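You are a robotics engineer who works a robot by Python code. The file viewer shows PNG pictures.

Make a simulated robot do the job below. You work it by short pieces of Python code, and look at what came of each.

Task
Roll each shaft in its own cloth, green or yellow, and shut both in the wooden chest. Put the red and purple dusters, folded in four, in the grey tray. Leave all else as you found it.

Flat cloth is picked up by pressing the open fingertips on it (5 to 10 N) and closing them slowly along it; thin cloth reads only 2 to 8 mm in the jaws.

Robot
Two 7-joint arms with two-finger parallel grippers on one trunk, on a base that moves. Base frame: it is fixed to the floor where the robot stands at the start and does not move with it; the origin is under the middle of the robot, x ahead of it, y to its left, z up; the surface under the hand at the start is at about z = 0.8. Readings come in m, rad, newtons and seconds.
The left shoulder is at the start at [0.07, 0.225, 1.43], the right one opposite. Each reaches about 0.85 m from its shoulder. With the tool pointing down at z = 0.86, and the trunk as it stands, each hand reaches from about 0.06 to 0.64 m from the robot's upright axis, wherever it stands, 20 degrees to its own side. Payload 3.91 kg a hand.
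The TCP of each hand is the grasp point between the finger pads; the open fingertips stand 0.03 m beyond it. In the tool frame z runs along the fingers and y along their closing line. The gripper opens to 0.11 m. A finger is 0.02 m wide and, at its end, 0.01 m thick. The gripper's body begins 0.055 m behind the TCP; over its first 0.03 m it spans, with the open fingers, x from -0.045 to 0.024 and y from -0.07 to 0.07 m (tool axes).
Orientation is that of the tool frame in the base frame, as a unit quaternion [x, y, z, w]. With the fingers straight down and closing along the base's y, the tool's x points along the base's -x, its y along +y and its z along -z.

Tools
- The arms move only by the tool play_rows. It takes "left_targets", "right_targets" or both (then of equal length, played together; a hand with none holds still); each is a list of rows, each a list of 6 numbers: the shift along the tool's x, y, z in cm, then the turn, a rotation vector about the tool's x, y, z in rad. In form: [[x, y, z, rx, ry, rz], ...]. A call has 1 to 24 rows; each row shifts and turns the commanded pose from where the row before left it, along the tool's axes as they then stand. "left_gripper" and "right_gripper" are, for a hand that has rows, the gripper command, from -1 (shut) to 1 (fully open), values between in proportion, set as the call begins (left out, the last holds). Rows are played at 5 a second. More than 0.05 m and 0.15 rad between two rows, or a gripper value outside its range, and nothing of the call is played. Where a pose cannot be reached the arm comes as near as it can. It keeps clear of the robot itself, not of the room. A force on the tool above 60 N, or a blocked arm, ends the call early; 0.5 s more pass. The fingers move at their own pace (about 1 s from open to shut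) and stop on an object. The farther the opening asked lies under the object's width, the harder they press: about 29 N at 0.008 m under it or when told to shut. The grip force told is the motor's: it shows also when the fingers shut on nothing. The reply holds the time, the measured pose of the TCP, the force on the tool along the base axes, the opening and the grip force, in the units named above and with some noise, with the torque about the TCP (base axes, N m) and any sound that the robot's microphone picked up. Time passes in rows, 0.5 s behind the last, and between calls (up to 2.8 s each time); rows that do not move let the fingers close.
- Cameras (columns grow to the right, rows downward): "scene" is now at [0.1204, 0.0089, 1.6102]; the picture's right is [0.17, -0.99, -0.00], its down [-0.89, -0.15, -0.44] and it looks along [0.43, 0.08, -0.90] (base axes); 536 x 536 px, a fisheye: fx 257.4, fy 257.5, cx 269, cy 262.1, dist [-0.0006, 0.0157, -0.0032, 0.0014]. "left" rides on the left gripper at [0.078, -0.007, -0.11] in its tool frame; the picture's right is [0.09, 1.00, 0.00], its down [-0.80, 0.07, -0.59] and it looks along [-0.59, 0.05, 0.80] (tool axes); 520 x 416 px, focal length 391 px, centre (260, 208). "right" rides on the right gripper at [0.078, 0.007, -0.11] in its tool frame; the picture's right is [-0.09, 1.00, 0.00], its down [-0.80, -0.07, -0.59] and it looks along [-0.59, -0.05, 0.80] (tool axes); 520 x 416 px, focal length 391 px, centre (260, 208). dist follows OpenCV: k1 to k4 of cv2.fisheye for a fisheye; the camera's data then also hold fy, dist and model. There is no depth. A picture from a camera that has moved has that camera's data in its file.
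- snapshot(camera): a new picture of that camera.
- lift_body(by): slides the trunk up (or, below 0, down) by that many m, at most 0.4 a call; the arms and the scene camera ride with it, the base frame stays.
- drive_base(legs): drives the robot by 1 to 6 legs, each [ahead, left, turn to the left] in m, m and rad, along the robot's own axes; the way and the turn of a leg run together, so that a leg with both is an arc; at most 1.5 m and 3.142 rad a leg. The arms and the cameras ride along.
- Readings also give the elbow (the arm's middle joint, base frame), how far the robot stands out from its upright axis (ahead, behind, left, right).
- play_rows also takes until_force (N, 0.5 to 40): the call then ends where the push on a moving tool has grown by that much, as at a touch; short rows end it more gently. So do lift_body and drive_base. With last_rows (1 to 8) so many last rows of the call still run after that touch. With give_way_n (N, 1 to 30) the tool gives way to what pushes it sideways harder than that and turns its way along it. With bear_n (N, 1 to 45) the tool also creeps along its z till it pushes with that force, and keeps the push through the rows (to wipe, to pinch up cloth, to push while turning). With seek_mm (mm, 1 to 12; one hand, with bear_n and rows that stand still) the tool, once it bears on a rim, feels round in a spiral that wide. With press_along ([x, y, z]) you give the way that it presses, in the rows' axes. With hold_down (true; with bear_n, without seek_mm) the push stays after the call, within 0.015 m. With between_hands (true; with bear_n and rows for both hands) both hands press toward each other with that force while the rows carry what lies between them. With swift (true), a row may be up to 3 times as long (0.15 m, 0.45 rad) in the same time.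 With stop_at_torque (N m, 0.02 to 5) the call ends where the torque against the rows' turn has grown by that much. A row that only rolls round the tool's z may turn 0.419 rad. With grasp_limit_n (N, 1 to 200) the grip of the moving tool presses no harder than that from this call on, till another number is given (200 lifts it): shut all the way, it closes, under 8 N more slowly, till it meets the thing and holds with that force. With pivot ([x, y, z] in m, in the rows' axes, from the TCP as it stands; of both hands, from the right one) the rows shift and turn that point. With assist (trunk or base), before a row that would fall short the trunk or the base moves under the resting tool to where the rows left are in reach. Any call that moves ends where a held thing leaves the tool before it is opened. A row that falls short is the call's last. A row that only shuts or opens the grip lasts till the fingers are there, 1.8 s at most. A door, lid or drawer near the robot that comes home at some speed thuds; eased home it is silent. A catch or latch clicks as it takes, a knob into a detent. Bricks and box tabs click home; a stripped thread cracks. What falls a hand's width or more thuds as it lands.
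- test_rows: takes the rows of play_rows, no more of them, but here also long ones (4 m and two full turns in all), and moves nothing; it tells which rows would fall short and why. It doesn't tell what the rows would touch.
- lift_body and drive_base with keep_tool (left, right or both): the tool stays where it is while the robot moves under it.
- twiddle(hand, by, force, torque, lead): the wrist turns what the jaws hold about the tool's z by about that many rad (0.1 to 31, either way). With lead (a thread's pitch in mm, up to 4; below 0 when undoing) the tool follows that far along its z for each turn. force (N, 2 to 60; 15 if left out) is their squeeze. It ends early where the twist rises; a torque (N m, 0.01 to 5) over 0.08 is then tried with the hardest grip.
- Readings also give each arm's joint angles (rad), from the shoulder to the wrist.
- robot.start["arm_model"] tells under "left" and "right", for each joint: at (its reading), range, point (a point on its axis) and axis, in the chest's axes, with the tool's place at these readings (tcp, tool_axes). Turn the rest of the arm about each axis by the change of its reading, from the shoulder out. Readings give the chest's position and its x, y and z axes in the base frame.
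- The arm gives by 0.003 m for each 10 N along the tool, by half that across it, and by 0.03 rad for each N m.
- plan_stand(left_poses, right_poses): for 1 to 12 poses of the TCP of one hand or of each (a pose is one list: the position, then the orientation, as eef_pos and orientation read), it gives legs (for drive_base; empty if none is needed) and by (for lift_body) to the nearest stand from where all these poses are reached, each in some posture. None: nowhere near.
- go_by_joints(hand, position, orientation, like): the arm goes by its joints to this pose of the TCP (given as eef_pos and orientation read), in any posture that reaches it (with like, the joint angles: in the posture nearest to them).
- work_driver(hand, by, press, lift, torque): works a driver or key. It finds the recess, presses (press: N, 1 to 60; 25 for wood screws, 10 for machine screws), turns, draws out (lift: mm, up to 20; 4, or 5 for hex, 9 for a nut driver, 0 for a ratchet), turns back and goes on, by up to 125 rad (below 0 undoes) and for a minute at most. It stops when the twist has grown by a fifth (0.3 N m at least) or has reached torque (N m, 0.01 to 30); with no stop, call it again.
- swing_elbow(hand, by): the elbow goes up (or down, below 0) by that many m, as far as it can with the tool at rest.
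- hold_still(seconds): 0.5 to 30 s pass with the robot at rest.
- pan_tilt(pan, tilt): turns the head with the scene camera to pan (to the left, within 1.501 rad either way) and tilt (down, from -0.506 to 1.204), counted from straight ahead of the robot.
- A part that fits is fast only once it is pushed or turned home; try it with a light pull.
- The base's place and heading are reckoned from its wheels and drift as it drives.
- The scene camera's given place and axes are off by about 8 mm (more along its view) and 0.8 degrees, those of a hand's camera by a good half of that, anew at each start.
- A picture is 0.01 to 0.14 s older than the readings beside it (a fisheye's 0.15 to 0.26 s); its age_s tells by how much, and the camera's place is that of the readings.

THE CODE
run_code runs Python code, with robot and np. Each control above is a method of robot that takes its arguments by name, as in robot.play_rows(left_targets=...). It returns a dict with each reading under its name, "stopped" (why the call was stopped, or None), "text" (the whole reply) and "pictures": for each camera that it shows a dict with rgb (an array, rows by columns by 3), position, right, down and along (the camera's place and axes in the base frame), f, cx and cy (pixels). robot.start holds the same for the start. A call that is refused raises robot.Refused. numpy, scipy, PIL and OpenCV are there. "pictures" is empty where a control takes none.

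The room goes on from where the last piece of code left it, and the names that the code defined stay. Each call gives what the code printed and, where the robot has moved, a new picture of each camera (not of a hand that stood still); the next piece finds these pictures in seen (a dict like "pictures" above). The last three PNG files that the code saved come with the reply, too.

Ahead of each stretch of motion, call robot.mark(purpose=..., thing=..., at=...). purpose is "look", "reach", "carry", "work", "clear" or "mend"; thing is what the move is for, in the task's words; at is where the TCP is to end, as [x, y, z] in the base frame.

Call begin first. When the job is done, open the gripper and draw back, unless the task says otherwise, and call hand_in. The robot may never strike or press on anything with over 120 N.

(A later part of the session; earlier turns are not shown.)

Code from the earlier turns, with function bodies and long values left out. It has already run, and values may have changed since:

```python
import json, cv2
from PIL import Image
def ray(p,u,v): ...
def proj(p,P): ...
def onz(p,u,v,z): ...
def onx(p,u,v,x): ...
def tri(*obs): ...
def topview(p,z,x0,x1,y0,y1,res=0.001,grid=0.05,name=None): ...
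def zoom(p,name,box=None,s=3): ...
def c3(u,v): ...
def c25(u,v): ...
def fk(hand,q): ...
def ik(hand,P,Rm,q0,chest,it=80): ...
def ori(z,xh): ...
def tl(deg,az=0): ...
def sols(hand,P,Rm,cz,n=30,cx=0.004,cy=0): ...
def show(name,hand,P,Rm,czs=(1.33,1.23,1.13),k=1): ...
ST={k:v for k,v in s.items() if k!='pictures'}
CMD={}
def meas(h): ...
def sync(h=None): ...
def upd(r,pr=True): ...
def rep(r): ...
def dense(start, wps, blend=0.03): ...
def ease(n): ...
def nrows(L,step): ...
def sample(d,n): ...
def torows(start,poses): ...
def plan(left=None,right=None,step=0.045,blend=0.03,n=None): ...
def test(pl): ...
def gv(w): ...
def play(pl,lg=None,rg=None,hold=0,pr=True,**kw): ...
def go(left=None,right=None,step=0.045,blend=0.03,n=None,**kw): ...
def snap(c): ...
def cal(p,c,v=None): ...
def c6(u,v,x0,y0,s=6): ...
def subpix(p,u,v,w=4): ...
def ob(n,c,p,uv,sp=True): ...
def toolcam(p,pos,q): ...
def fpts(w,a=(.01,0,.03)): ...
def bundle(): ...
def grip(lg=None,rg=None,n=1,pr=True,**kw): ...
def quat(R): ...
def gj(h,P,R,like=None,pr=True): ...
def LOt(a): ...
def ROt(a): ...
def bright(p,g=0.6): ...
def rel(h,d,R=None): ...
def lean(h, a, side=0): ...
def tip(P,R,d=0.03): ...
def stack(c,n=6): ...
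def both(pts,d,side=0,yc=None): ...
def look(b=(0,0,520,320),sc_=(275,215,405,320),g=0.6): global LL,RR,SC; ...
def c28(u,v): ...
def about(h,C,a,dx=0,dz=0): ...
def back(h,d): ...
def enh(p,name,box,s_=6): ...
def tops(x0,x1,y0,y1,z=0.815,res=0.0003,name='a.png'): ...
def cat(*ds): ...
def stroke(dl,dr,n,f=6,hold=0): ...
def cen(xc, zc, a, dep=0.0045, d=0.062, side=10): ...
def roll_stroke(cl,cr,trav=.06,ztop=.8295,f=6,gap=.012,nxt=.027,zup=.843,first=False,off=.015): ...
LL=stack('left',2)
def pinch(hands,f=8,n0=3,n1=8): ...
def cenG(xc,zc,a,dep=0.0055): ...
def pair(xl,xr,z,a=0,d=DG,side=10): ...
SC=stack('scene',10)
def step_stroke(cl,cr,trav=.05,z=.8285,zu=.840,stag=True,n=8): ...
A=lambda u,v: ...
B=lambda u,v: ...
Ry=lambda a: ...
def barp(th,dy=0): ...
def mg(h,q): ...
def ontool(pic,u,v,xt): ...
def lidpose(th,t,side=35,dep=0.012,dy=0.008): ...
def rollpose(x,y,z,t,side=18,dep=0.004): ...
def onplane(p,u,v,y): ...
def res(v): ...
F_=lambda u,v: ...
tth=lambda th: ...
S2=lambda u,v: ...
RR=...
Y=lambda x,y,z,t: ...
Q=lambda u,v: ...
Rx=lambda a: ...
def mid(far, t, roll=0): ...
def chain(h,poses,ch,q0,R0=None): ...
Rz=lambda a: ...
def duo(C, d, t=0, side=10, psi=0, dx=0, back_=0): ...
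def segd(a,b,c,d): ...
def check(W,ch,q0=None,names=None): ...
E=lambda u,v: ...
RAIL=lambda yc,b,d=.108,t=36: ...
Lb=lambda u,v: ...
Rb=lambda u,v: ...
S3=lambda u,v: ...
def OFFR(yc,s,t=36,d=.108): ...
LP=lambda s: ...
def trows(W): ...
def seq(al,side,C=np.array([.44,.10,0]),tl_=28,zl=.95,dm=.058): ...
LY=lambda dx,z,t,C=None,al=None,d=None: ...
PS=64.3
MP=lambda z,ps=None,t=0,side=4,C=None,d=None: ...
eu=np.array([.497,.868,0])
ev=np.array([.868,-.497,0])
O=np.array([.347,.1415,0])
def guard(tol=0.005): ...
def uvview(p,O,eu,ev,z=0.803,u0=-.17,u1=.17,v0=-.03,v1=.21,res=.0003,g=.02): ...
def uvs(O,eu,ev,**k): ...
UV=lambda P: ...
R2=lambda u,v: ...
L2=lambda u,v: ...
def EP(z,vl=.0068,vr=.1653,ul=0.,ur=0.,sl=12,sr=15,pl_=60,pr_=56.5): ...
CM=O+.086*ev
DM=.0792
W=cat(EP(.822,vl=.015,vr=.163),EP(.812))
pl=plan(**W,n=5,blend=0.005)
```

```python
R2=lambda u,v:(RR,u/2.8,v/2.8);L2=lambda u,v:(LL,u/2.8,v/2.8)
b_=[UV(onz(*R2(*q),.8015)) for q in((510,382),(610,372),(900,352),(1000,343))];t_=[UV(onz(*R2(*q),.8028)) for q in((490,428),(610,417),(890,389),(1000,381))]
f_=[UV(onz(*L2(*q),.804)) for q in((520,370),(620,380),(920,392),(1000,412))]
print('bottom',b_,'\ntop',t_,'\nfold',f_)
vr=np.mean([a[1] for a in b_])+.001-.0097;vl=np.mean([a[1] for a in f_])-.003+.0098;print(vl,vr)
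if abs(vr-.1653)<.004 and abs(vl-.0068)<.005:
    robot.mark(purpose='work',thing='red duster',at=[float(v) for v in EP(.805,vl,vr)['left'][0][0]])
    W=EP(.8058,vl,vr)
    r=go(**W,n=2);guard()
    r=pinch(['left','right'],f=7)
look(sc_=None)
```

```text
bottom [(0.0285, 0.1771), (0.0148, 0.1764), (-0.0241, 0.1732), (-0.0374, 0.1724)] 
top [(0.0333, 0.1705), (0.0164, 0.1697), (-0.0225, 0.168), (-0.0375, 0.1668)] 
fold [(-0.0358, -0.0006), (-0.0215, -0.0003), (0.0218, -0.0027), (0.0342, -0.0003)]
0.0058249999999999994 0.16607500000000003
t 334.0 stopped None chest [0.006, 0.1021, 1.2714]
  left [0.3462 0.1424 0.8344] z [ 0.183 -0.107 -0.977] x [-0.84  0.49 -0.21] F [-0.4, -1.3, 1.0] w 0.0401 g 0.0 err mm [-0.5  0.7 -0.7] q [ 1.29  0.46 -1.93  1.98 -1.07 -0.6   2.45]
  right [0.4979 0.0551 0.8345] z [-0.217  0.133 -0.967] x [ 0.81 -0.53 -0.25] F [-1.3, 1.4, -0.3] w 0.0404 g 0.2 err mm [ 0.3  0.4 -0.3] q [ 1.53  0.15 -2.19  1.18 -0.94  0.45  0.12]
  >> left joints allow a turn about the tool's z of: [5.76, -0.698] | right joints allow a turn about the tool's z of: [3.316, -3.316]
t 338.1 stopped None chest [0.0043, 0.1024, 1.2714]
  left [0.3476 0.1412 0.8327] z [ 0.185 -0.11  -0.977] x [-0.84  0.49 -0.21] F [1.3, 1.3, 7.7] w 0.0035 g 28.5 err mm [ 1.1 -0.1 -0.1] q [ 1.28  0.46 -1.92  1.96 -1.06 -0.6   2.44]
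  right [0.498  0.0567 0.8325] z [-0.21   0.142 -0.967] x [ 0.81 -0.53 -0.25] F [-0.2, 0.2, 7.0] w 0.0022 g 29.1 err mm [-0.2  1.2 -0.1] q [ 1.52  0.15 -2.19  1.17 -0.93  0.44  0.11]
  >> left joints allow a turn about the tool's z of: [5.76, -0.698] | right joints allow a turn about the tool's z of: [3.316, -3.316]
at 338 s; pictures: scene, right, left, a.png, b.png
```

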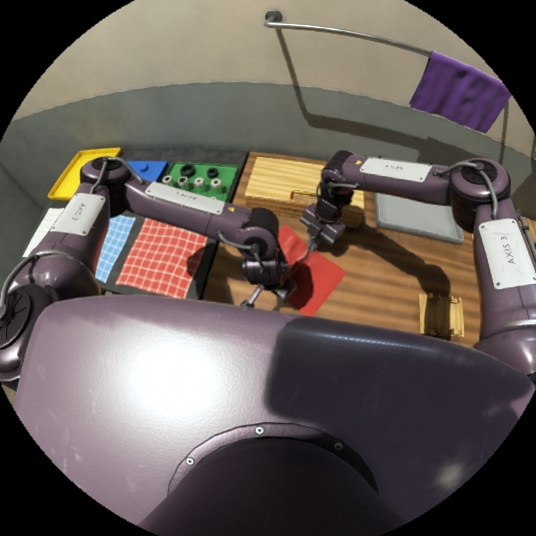

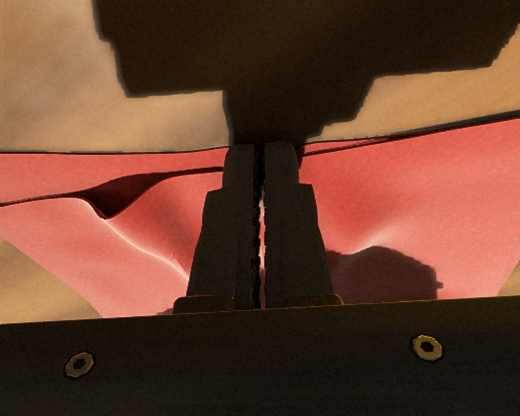

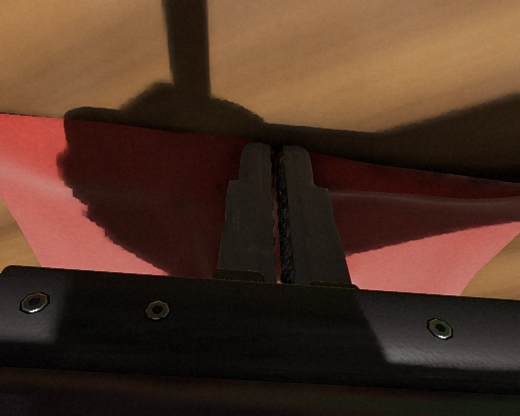

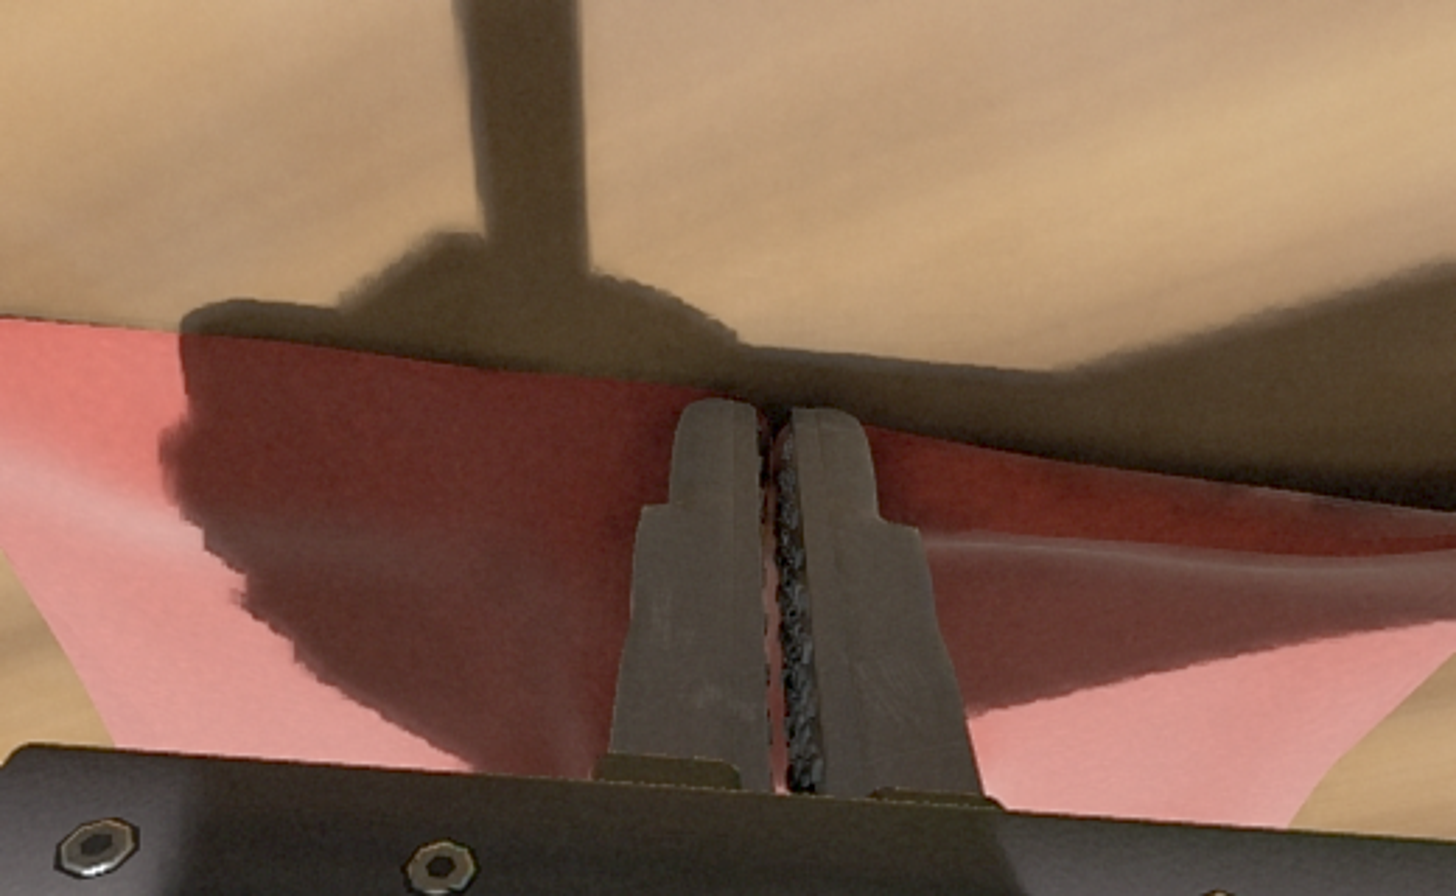

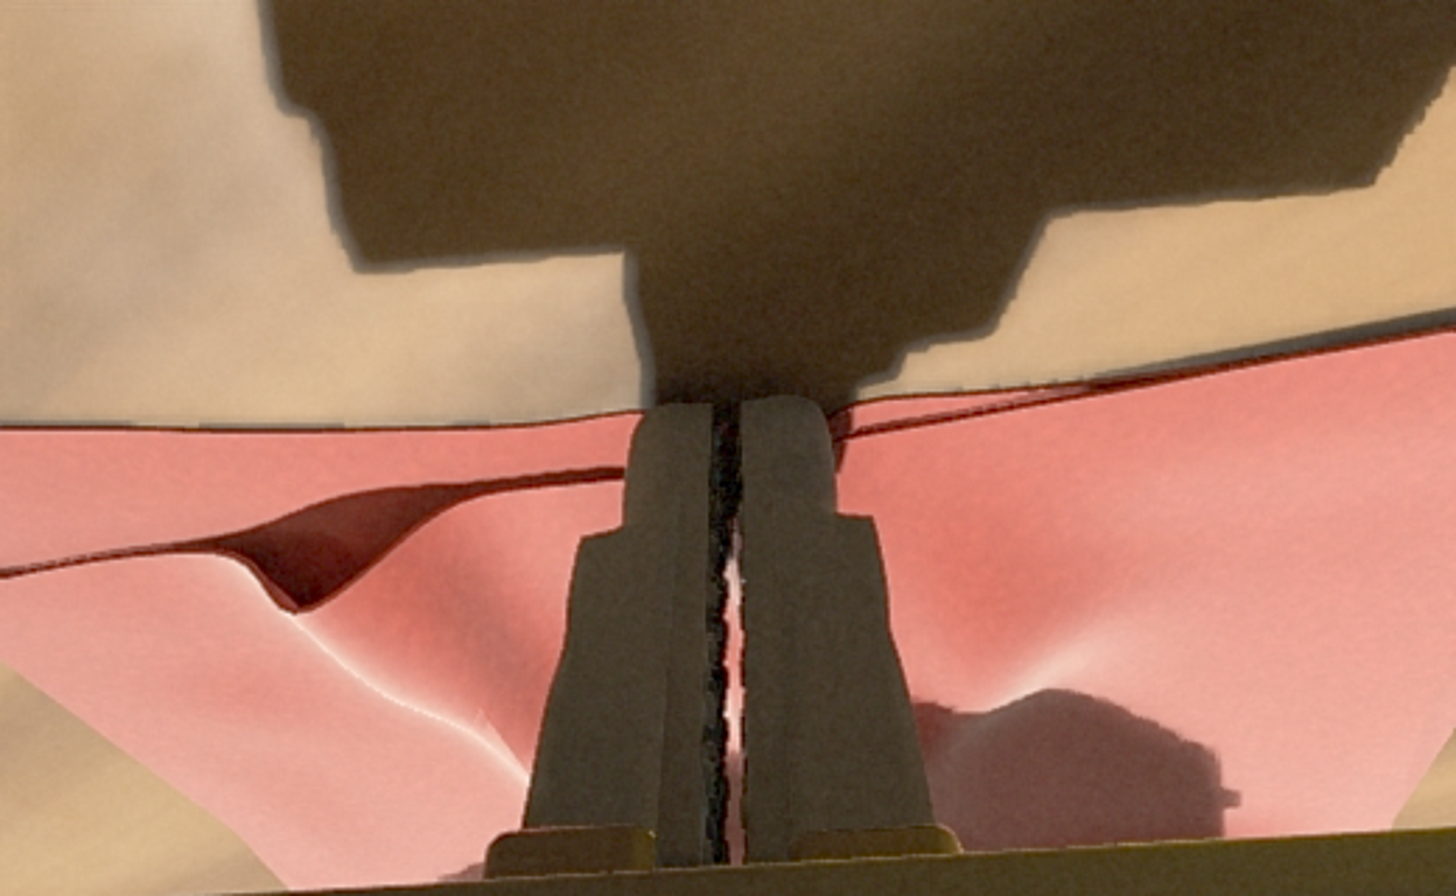

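```python
look()
print(ST['text'][-900:])
print(O,eu,ev,CM,DM,PS)
```

```text
ip_width: 0.0035
left_grip_force: 28.5
left_joint angles: [1.279, 0.463, -1.922, 1.963, -1.063, -0.595, 2.438]
left_elbow: [0.333, 0.444, 1.186]
right_eef_pos: [0.498, 0.0567, 0.8325]
right_orientation: [0.95, -0.285, -0.122, -0.038]
right_ft_force: [-0.2, 0.2, 7.0]
right_mean force: [-0.43, -0.22, 7.34]
right_torque: [0.04, -0.1, -0.36]
right_grip_width: 0.0022
right_grip_force: 29.1
right_joint angles: [1.525, 0.15, -2.189, 1.169, -0.934, 0.442, 0.113]
right_elbow: [0.368, -0.152, 1.246]
left joints allow a turn about the tool's z of: [5.76, -0.698]
right joints allow a turn about the tool's z of: [3.316, -3.316]
trunk travel left (down, up): [-0.766, 0.174]
robot x, y, heading: [0.001, 0.1021, -0.002]
stands out: [0.61, 0.26, 0.41, 0.33]
chest position: [0.0043, 0.1024, 1.2714]
chest axes: [[1.0, 0.0, -0.0031], [0.0, 1.0, -0.0006], [0.0031, 0.0006, 1.0]]
head pan, tilt: [0.173, 1.117]
[0.347  0.1415 0.    ] [0.497 0.868 0.   ] [ 0.868 -0.497  0.   ] [0.4216 0.0988 0.    ] 0.0792 64.3
at 338 s; pictures: a.png, b.png, c.png
```

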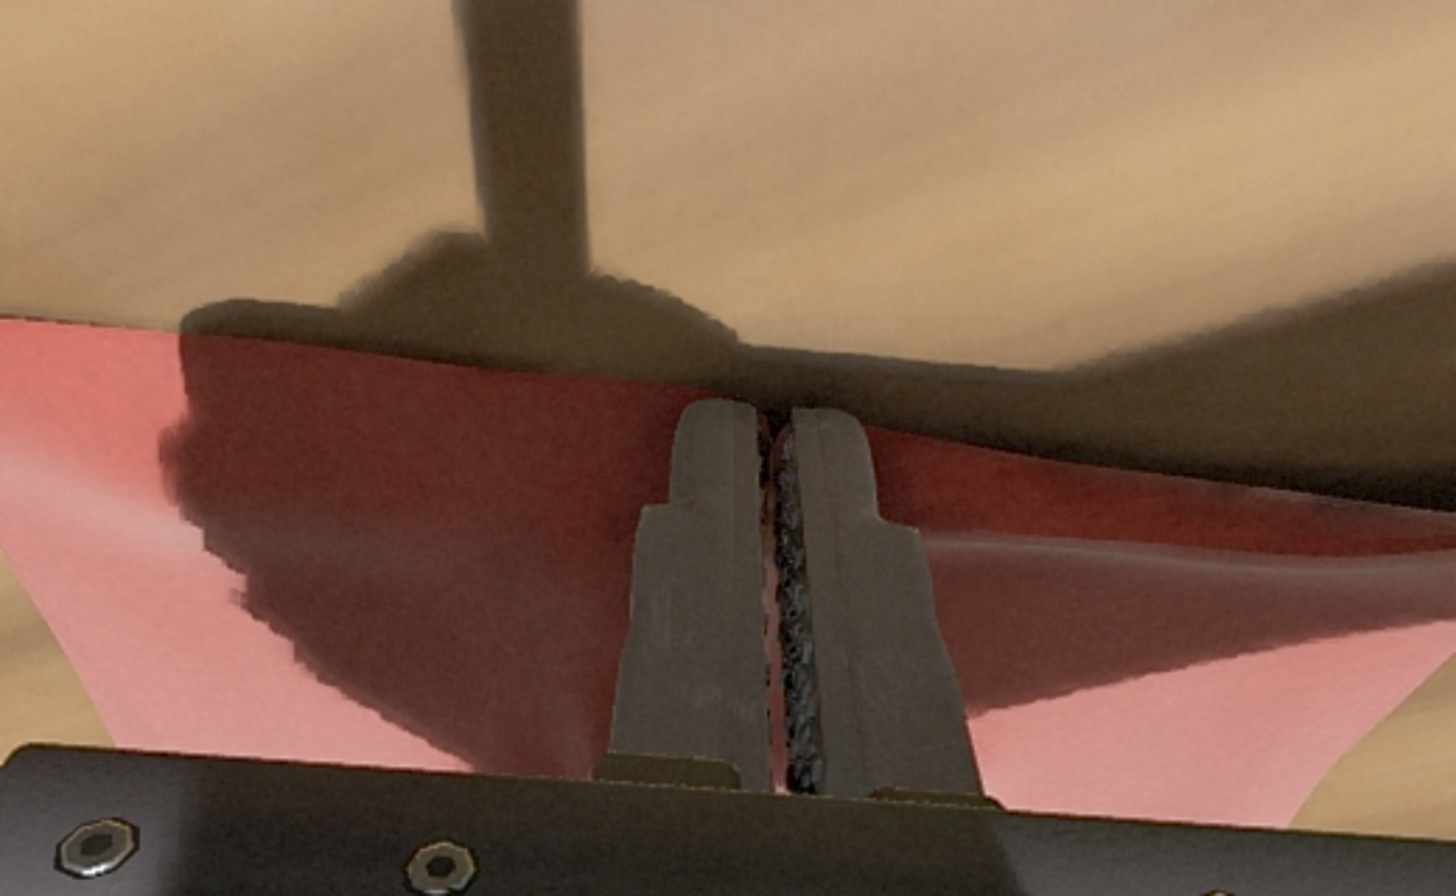

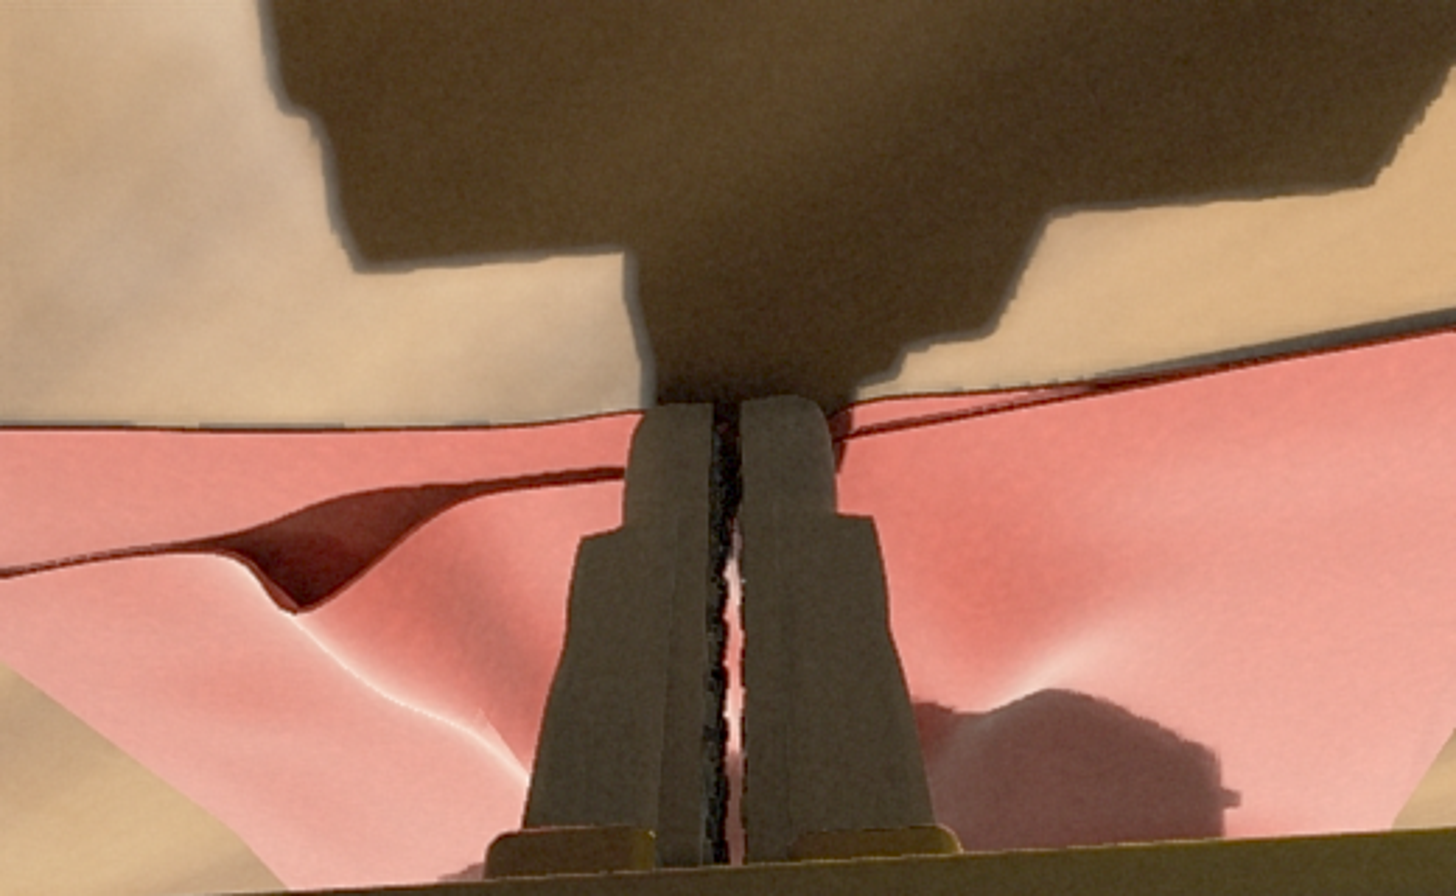

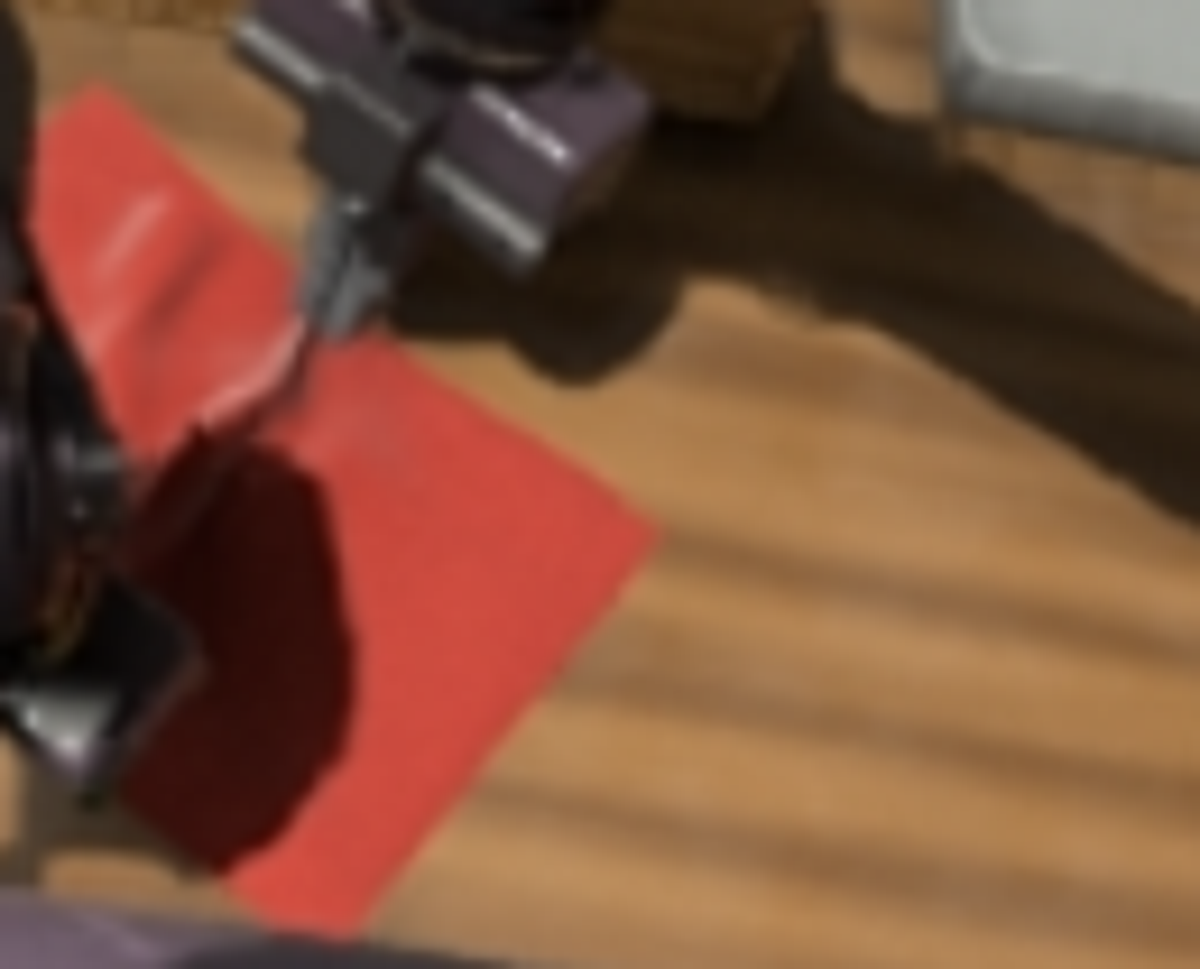

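```python
W=EP(.835,vl=.0058,vr=.165)
print(W['left'][0][0],W['right'][0][0])
robot.mark(purpose='work',thing='red duster',at=[float(x) for x in W['right'][0][0]])
r=go(**W,step=0.012,blend=0.0,hold=1);guard()
look()
```

```text
[0.3466 0.1417 0.8643] [0.4967 0.0552 0.864 ]
t 339.5 stopped None chest [0.006, 0.102, 1.2714]
  left [0.3465 0.1417 0.8617] z [ 0.181 -0.1   -0.978] x [-0.85  0.49 -0.21] F [1.5, 0.4, -1.7] w 0.0034 g 28.9 err mm [-0.1 -0.  -2.6] q [ 1.32  0.47 -1.87  2.03 -1.17 -0.56  2.53]
  right [0.4961 0.0542 0.8612] z [-0.223  0.14  -0.965] x [ 0.8  -0.53 -0.26] F [-0.6, -0.6, 0.4] w 0.0022 g 29.2 err mm [-0.6 -1.  -2.8] q [ 1.58  0.19 -2.16  1.24 -0.98  0.45  0.13]
  >> left joints allow a turn about the tool's z of: [5.934, -0.524] | right joints allow a turn about the tool's z of: [3.142, -3.316]
at 340 s; pictures: scene, right, left, a.png, b.png, c.png
```

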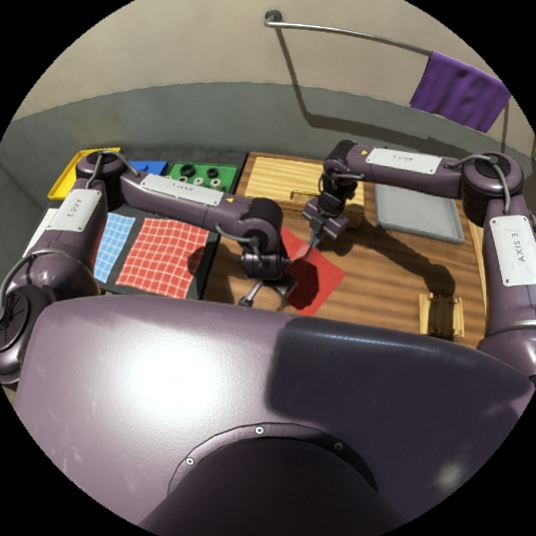

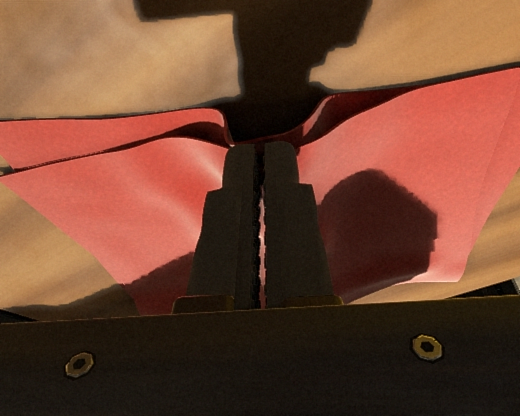

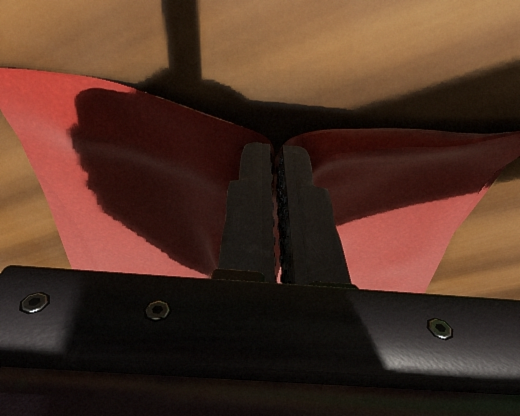

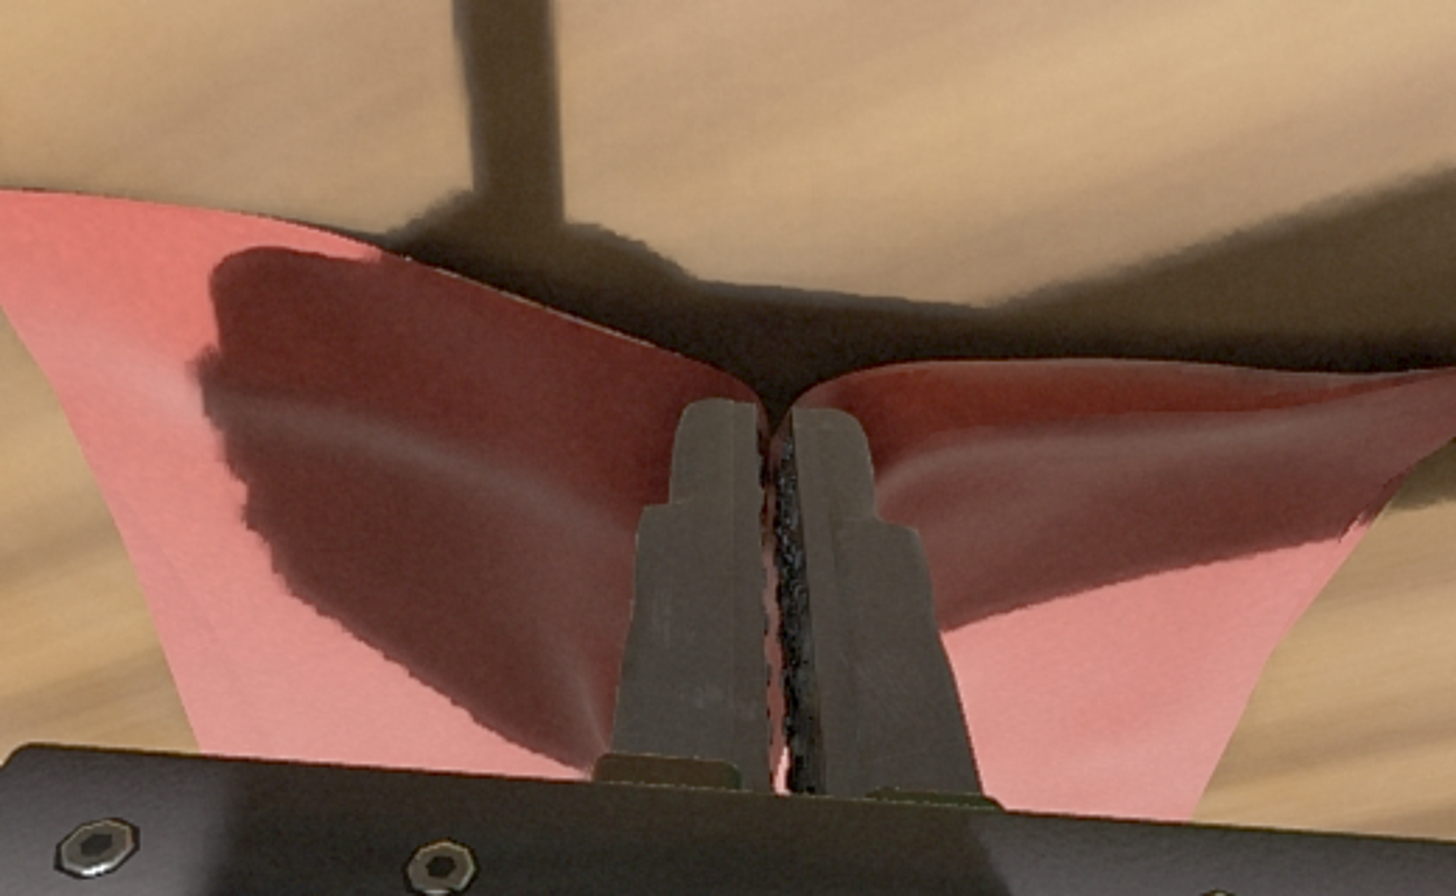

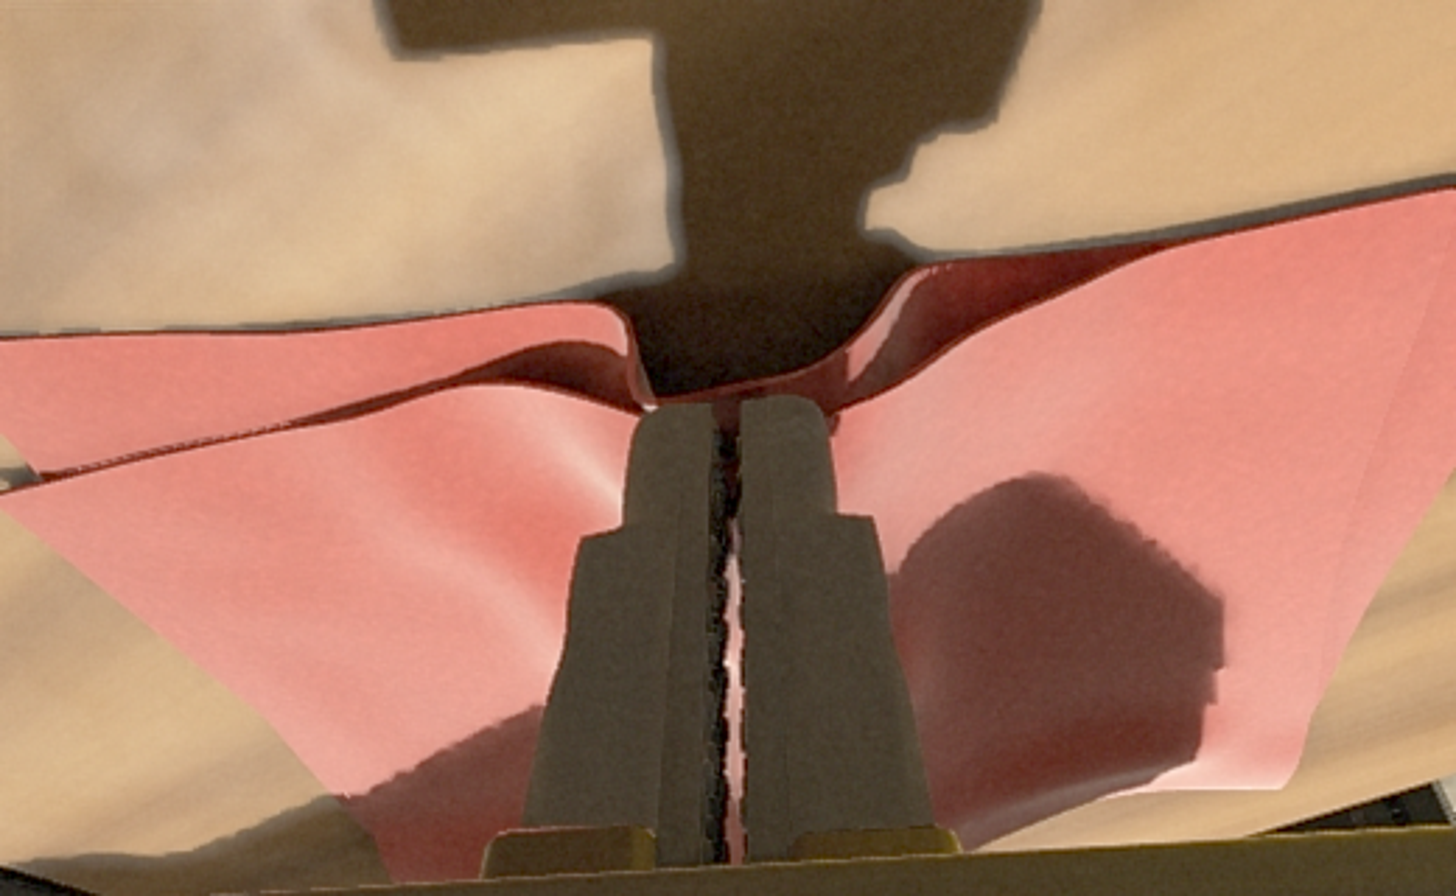

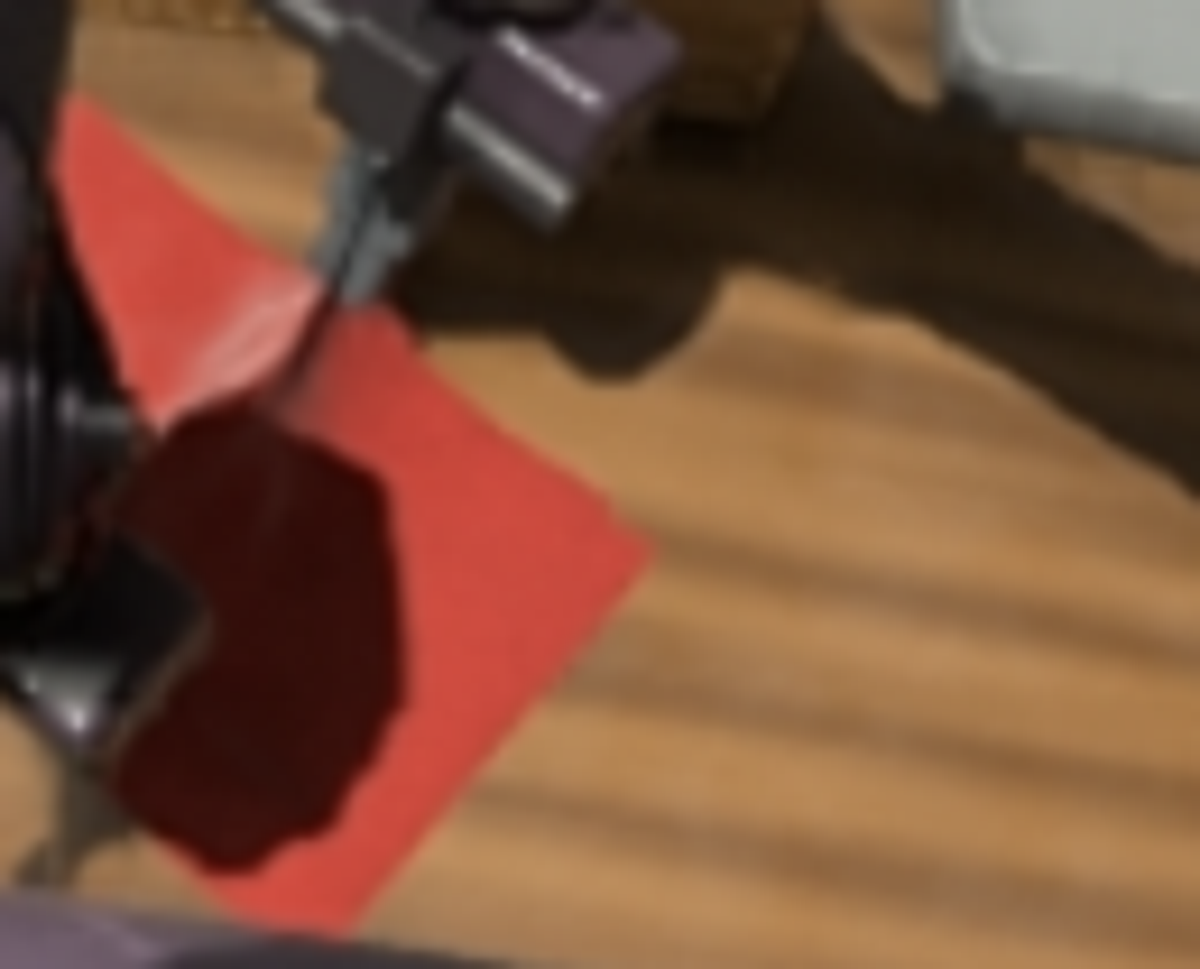

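```python
def onv(p,px,v):
    o=np.array(p['position']);d=ray(p,*px) if ray.__code__.co_argcount>=3 else ray(p,px)
    if isinstance(d,tuple): o,d=d
    t=(v-(o-O)@ev)/(d@ev);P=o+t*d;return np.round([(P-O)@eu,(P-O)@ev,P[2]],4)
pts=[(0,337),(300,328),(520,305),(600,300),(628,325),(637,380),(652,405),(720,393),(790,375),(850,345),(890,290),(920,268),(1160,240),(1400,195)]
for px in pts:
    q=(px[0]/2.8,px[1]/2.8)
    print(px,onv(RR,q,.172),onv(RR,q,.165))
zoom(bright(RR,.45),'a.png',(180,70,360,190),7)
```

```text
(0, 337) [0.1185 0.172  0.7874] [0.1279 0.165  0.7768]
(300, 328) [0.0642 0.172  0.7968] [0.0697 0.165  0.7869]
(520, 305) [0.0286 0.172  0.799 ] [0.0316 0.165  0.7893]
(600, 300) [0.0162 0.172  0.8006] [0.0182 0.165  0.791 ]
(628, 325) [0.0117 0.172  0.8075] [0.0135 0.165  0.7983]
(637, 380) [0.0101 0.172  0.8198] [0.0118 0.165  0.8115]
(652, 405) [0.008  0.172  0.8253] [0.0095 0.165  0.8174]
(720, 393) [-0.0013  0.172   0.8248] [-0.0005  0.165   0.8168]
(790, 375) [-0.0109  0.172   0.8231] [-0.0107  0.165   0.815 ]
(850, 345) [-0.0194  0.172   0.8186] [-0.0199  0.165   0.8102]
(890, 290) [-0.0262  0.172   0.808 ] [-0.0272  0.165   0.7988]
(920, 268) [-0.031   0.172   0.8039] [-0.0323  0.165   0.7945]
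(1160, 240) [-0.0643  0.172   0.8053] [-0.0679  0.165   0.796 ]
(1400, 195) [-0.0974  0.172   0.8029] [-0.1034  0.165   0.7934]
at 340 s; pictures: a.png
```

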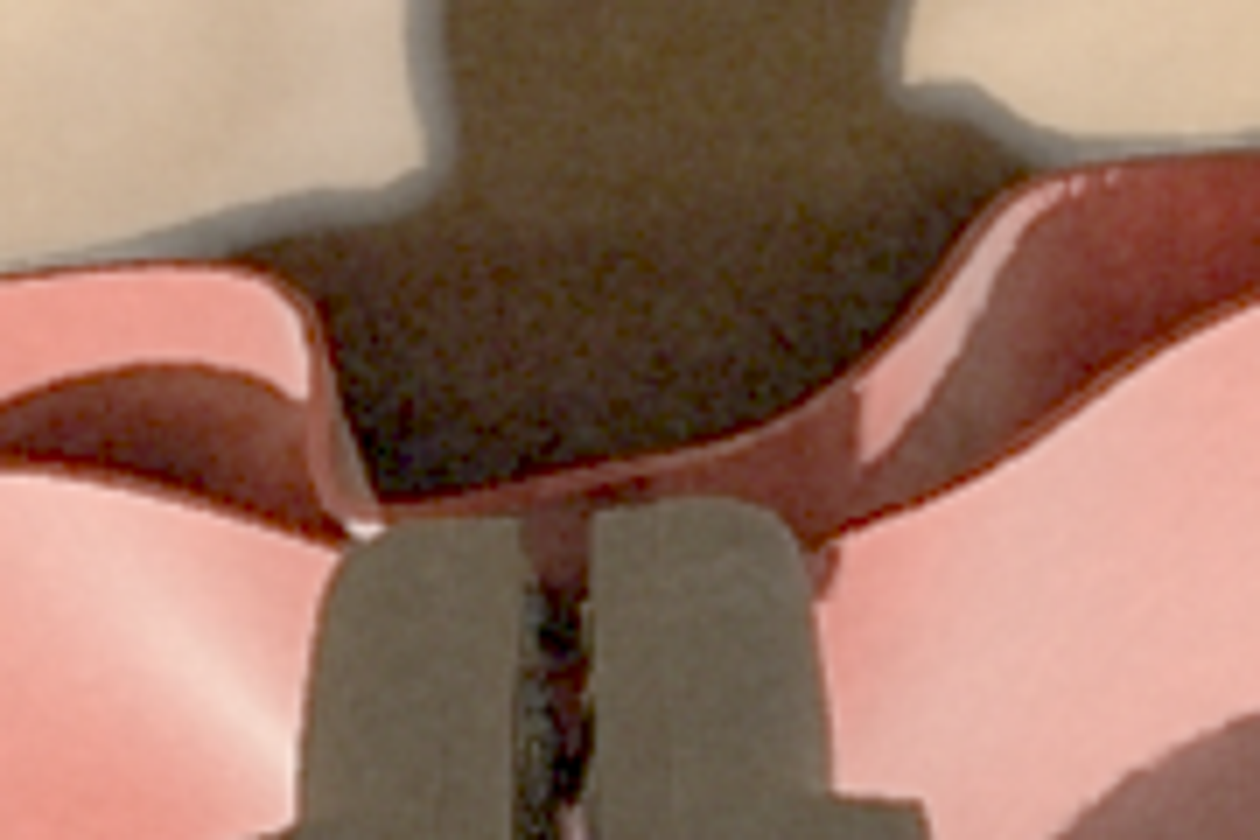

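```python
W1=EP(.832,vr=.164,ur=-.001);W2=EP(.809,vr=.159,ur=-.002)
robot.mark(purpose='mend',thing='red duster',at=[float(x) for x in W2['right'][0][0]])
pl=plan(right=W1['right'],n=3);pl2={'right':sample(dense(W1['right'][0],W2['right'],0.0),4)}
pl={'right':list(pl['right'])+list(pl2['right'])}
r=play(pl,rg=0.052,hold=2,grasp_limit_n=200);guard()
look()
```

```text
t 342.3 stopped None chest [0.006, 0.102, 1.2714]
  left [0.3466 0.1418 0.8614] z [ 0.181 -0.1   -0.978] x [-0.85  0.49 -0.21] F [1.5, 0.3, -1.8] w 0.0034 g 28.9 err mm [-0.   0.1 -2.9] q [ 1.32  0.47 -1.87  2.03 -1.17 -0.56  2.53]
  right [0.4896 0.0558 0.8351] z [-0.225  0.138 -0.964] x [ 0.8  -0.53 -0.26] F [-1.4, -0.9, -1.0] w 0.0521 g 0.1 err mm [-0.9 -0.7 -2.9] q [ 1.53  0.17 -2.17  1.21 -0.96  0.43  0.12]
  >> right joints allow a turn about the tool's z of: [3.142, -3.316]
at 342 s; pictures: scene, right, a.png, b.png, c.png
```

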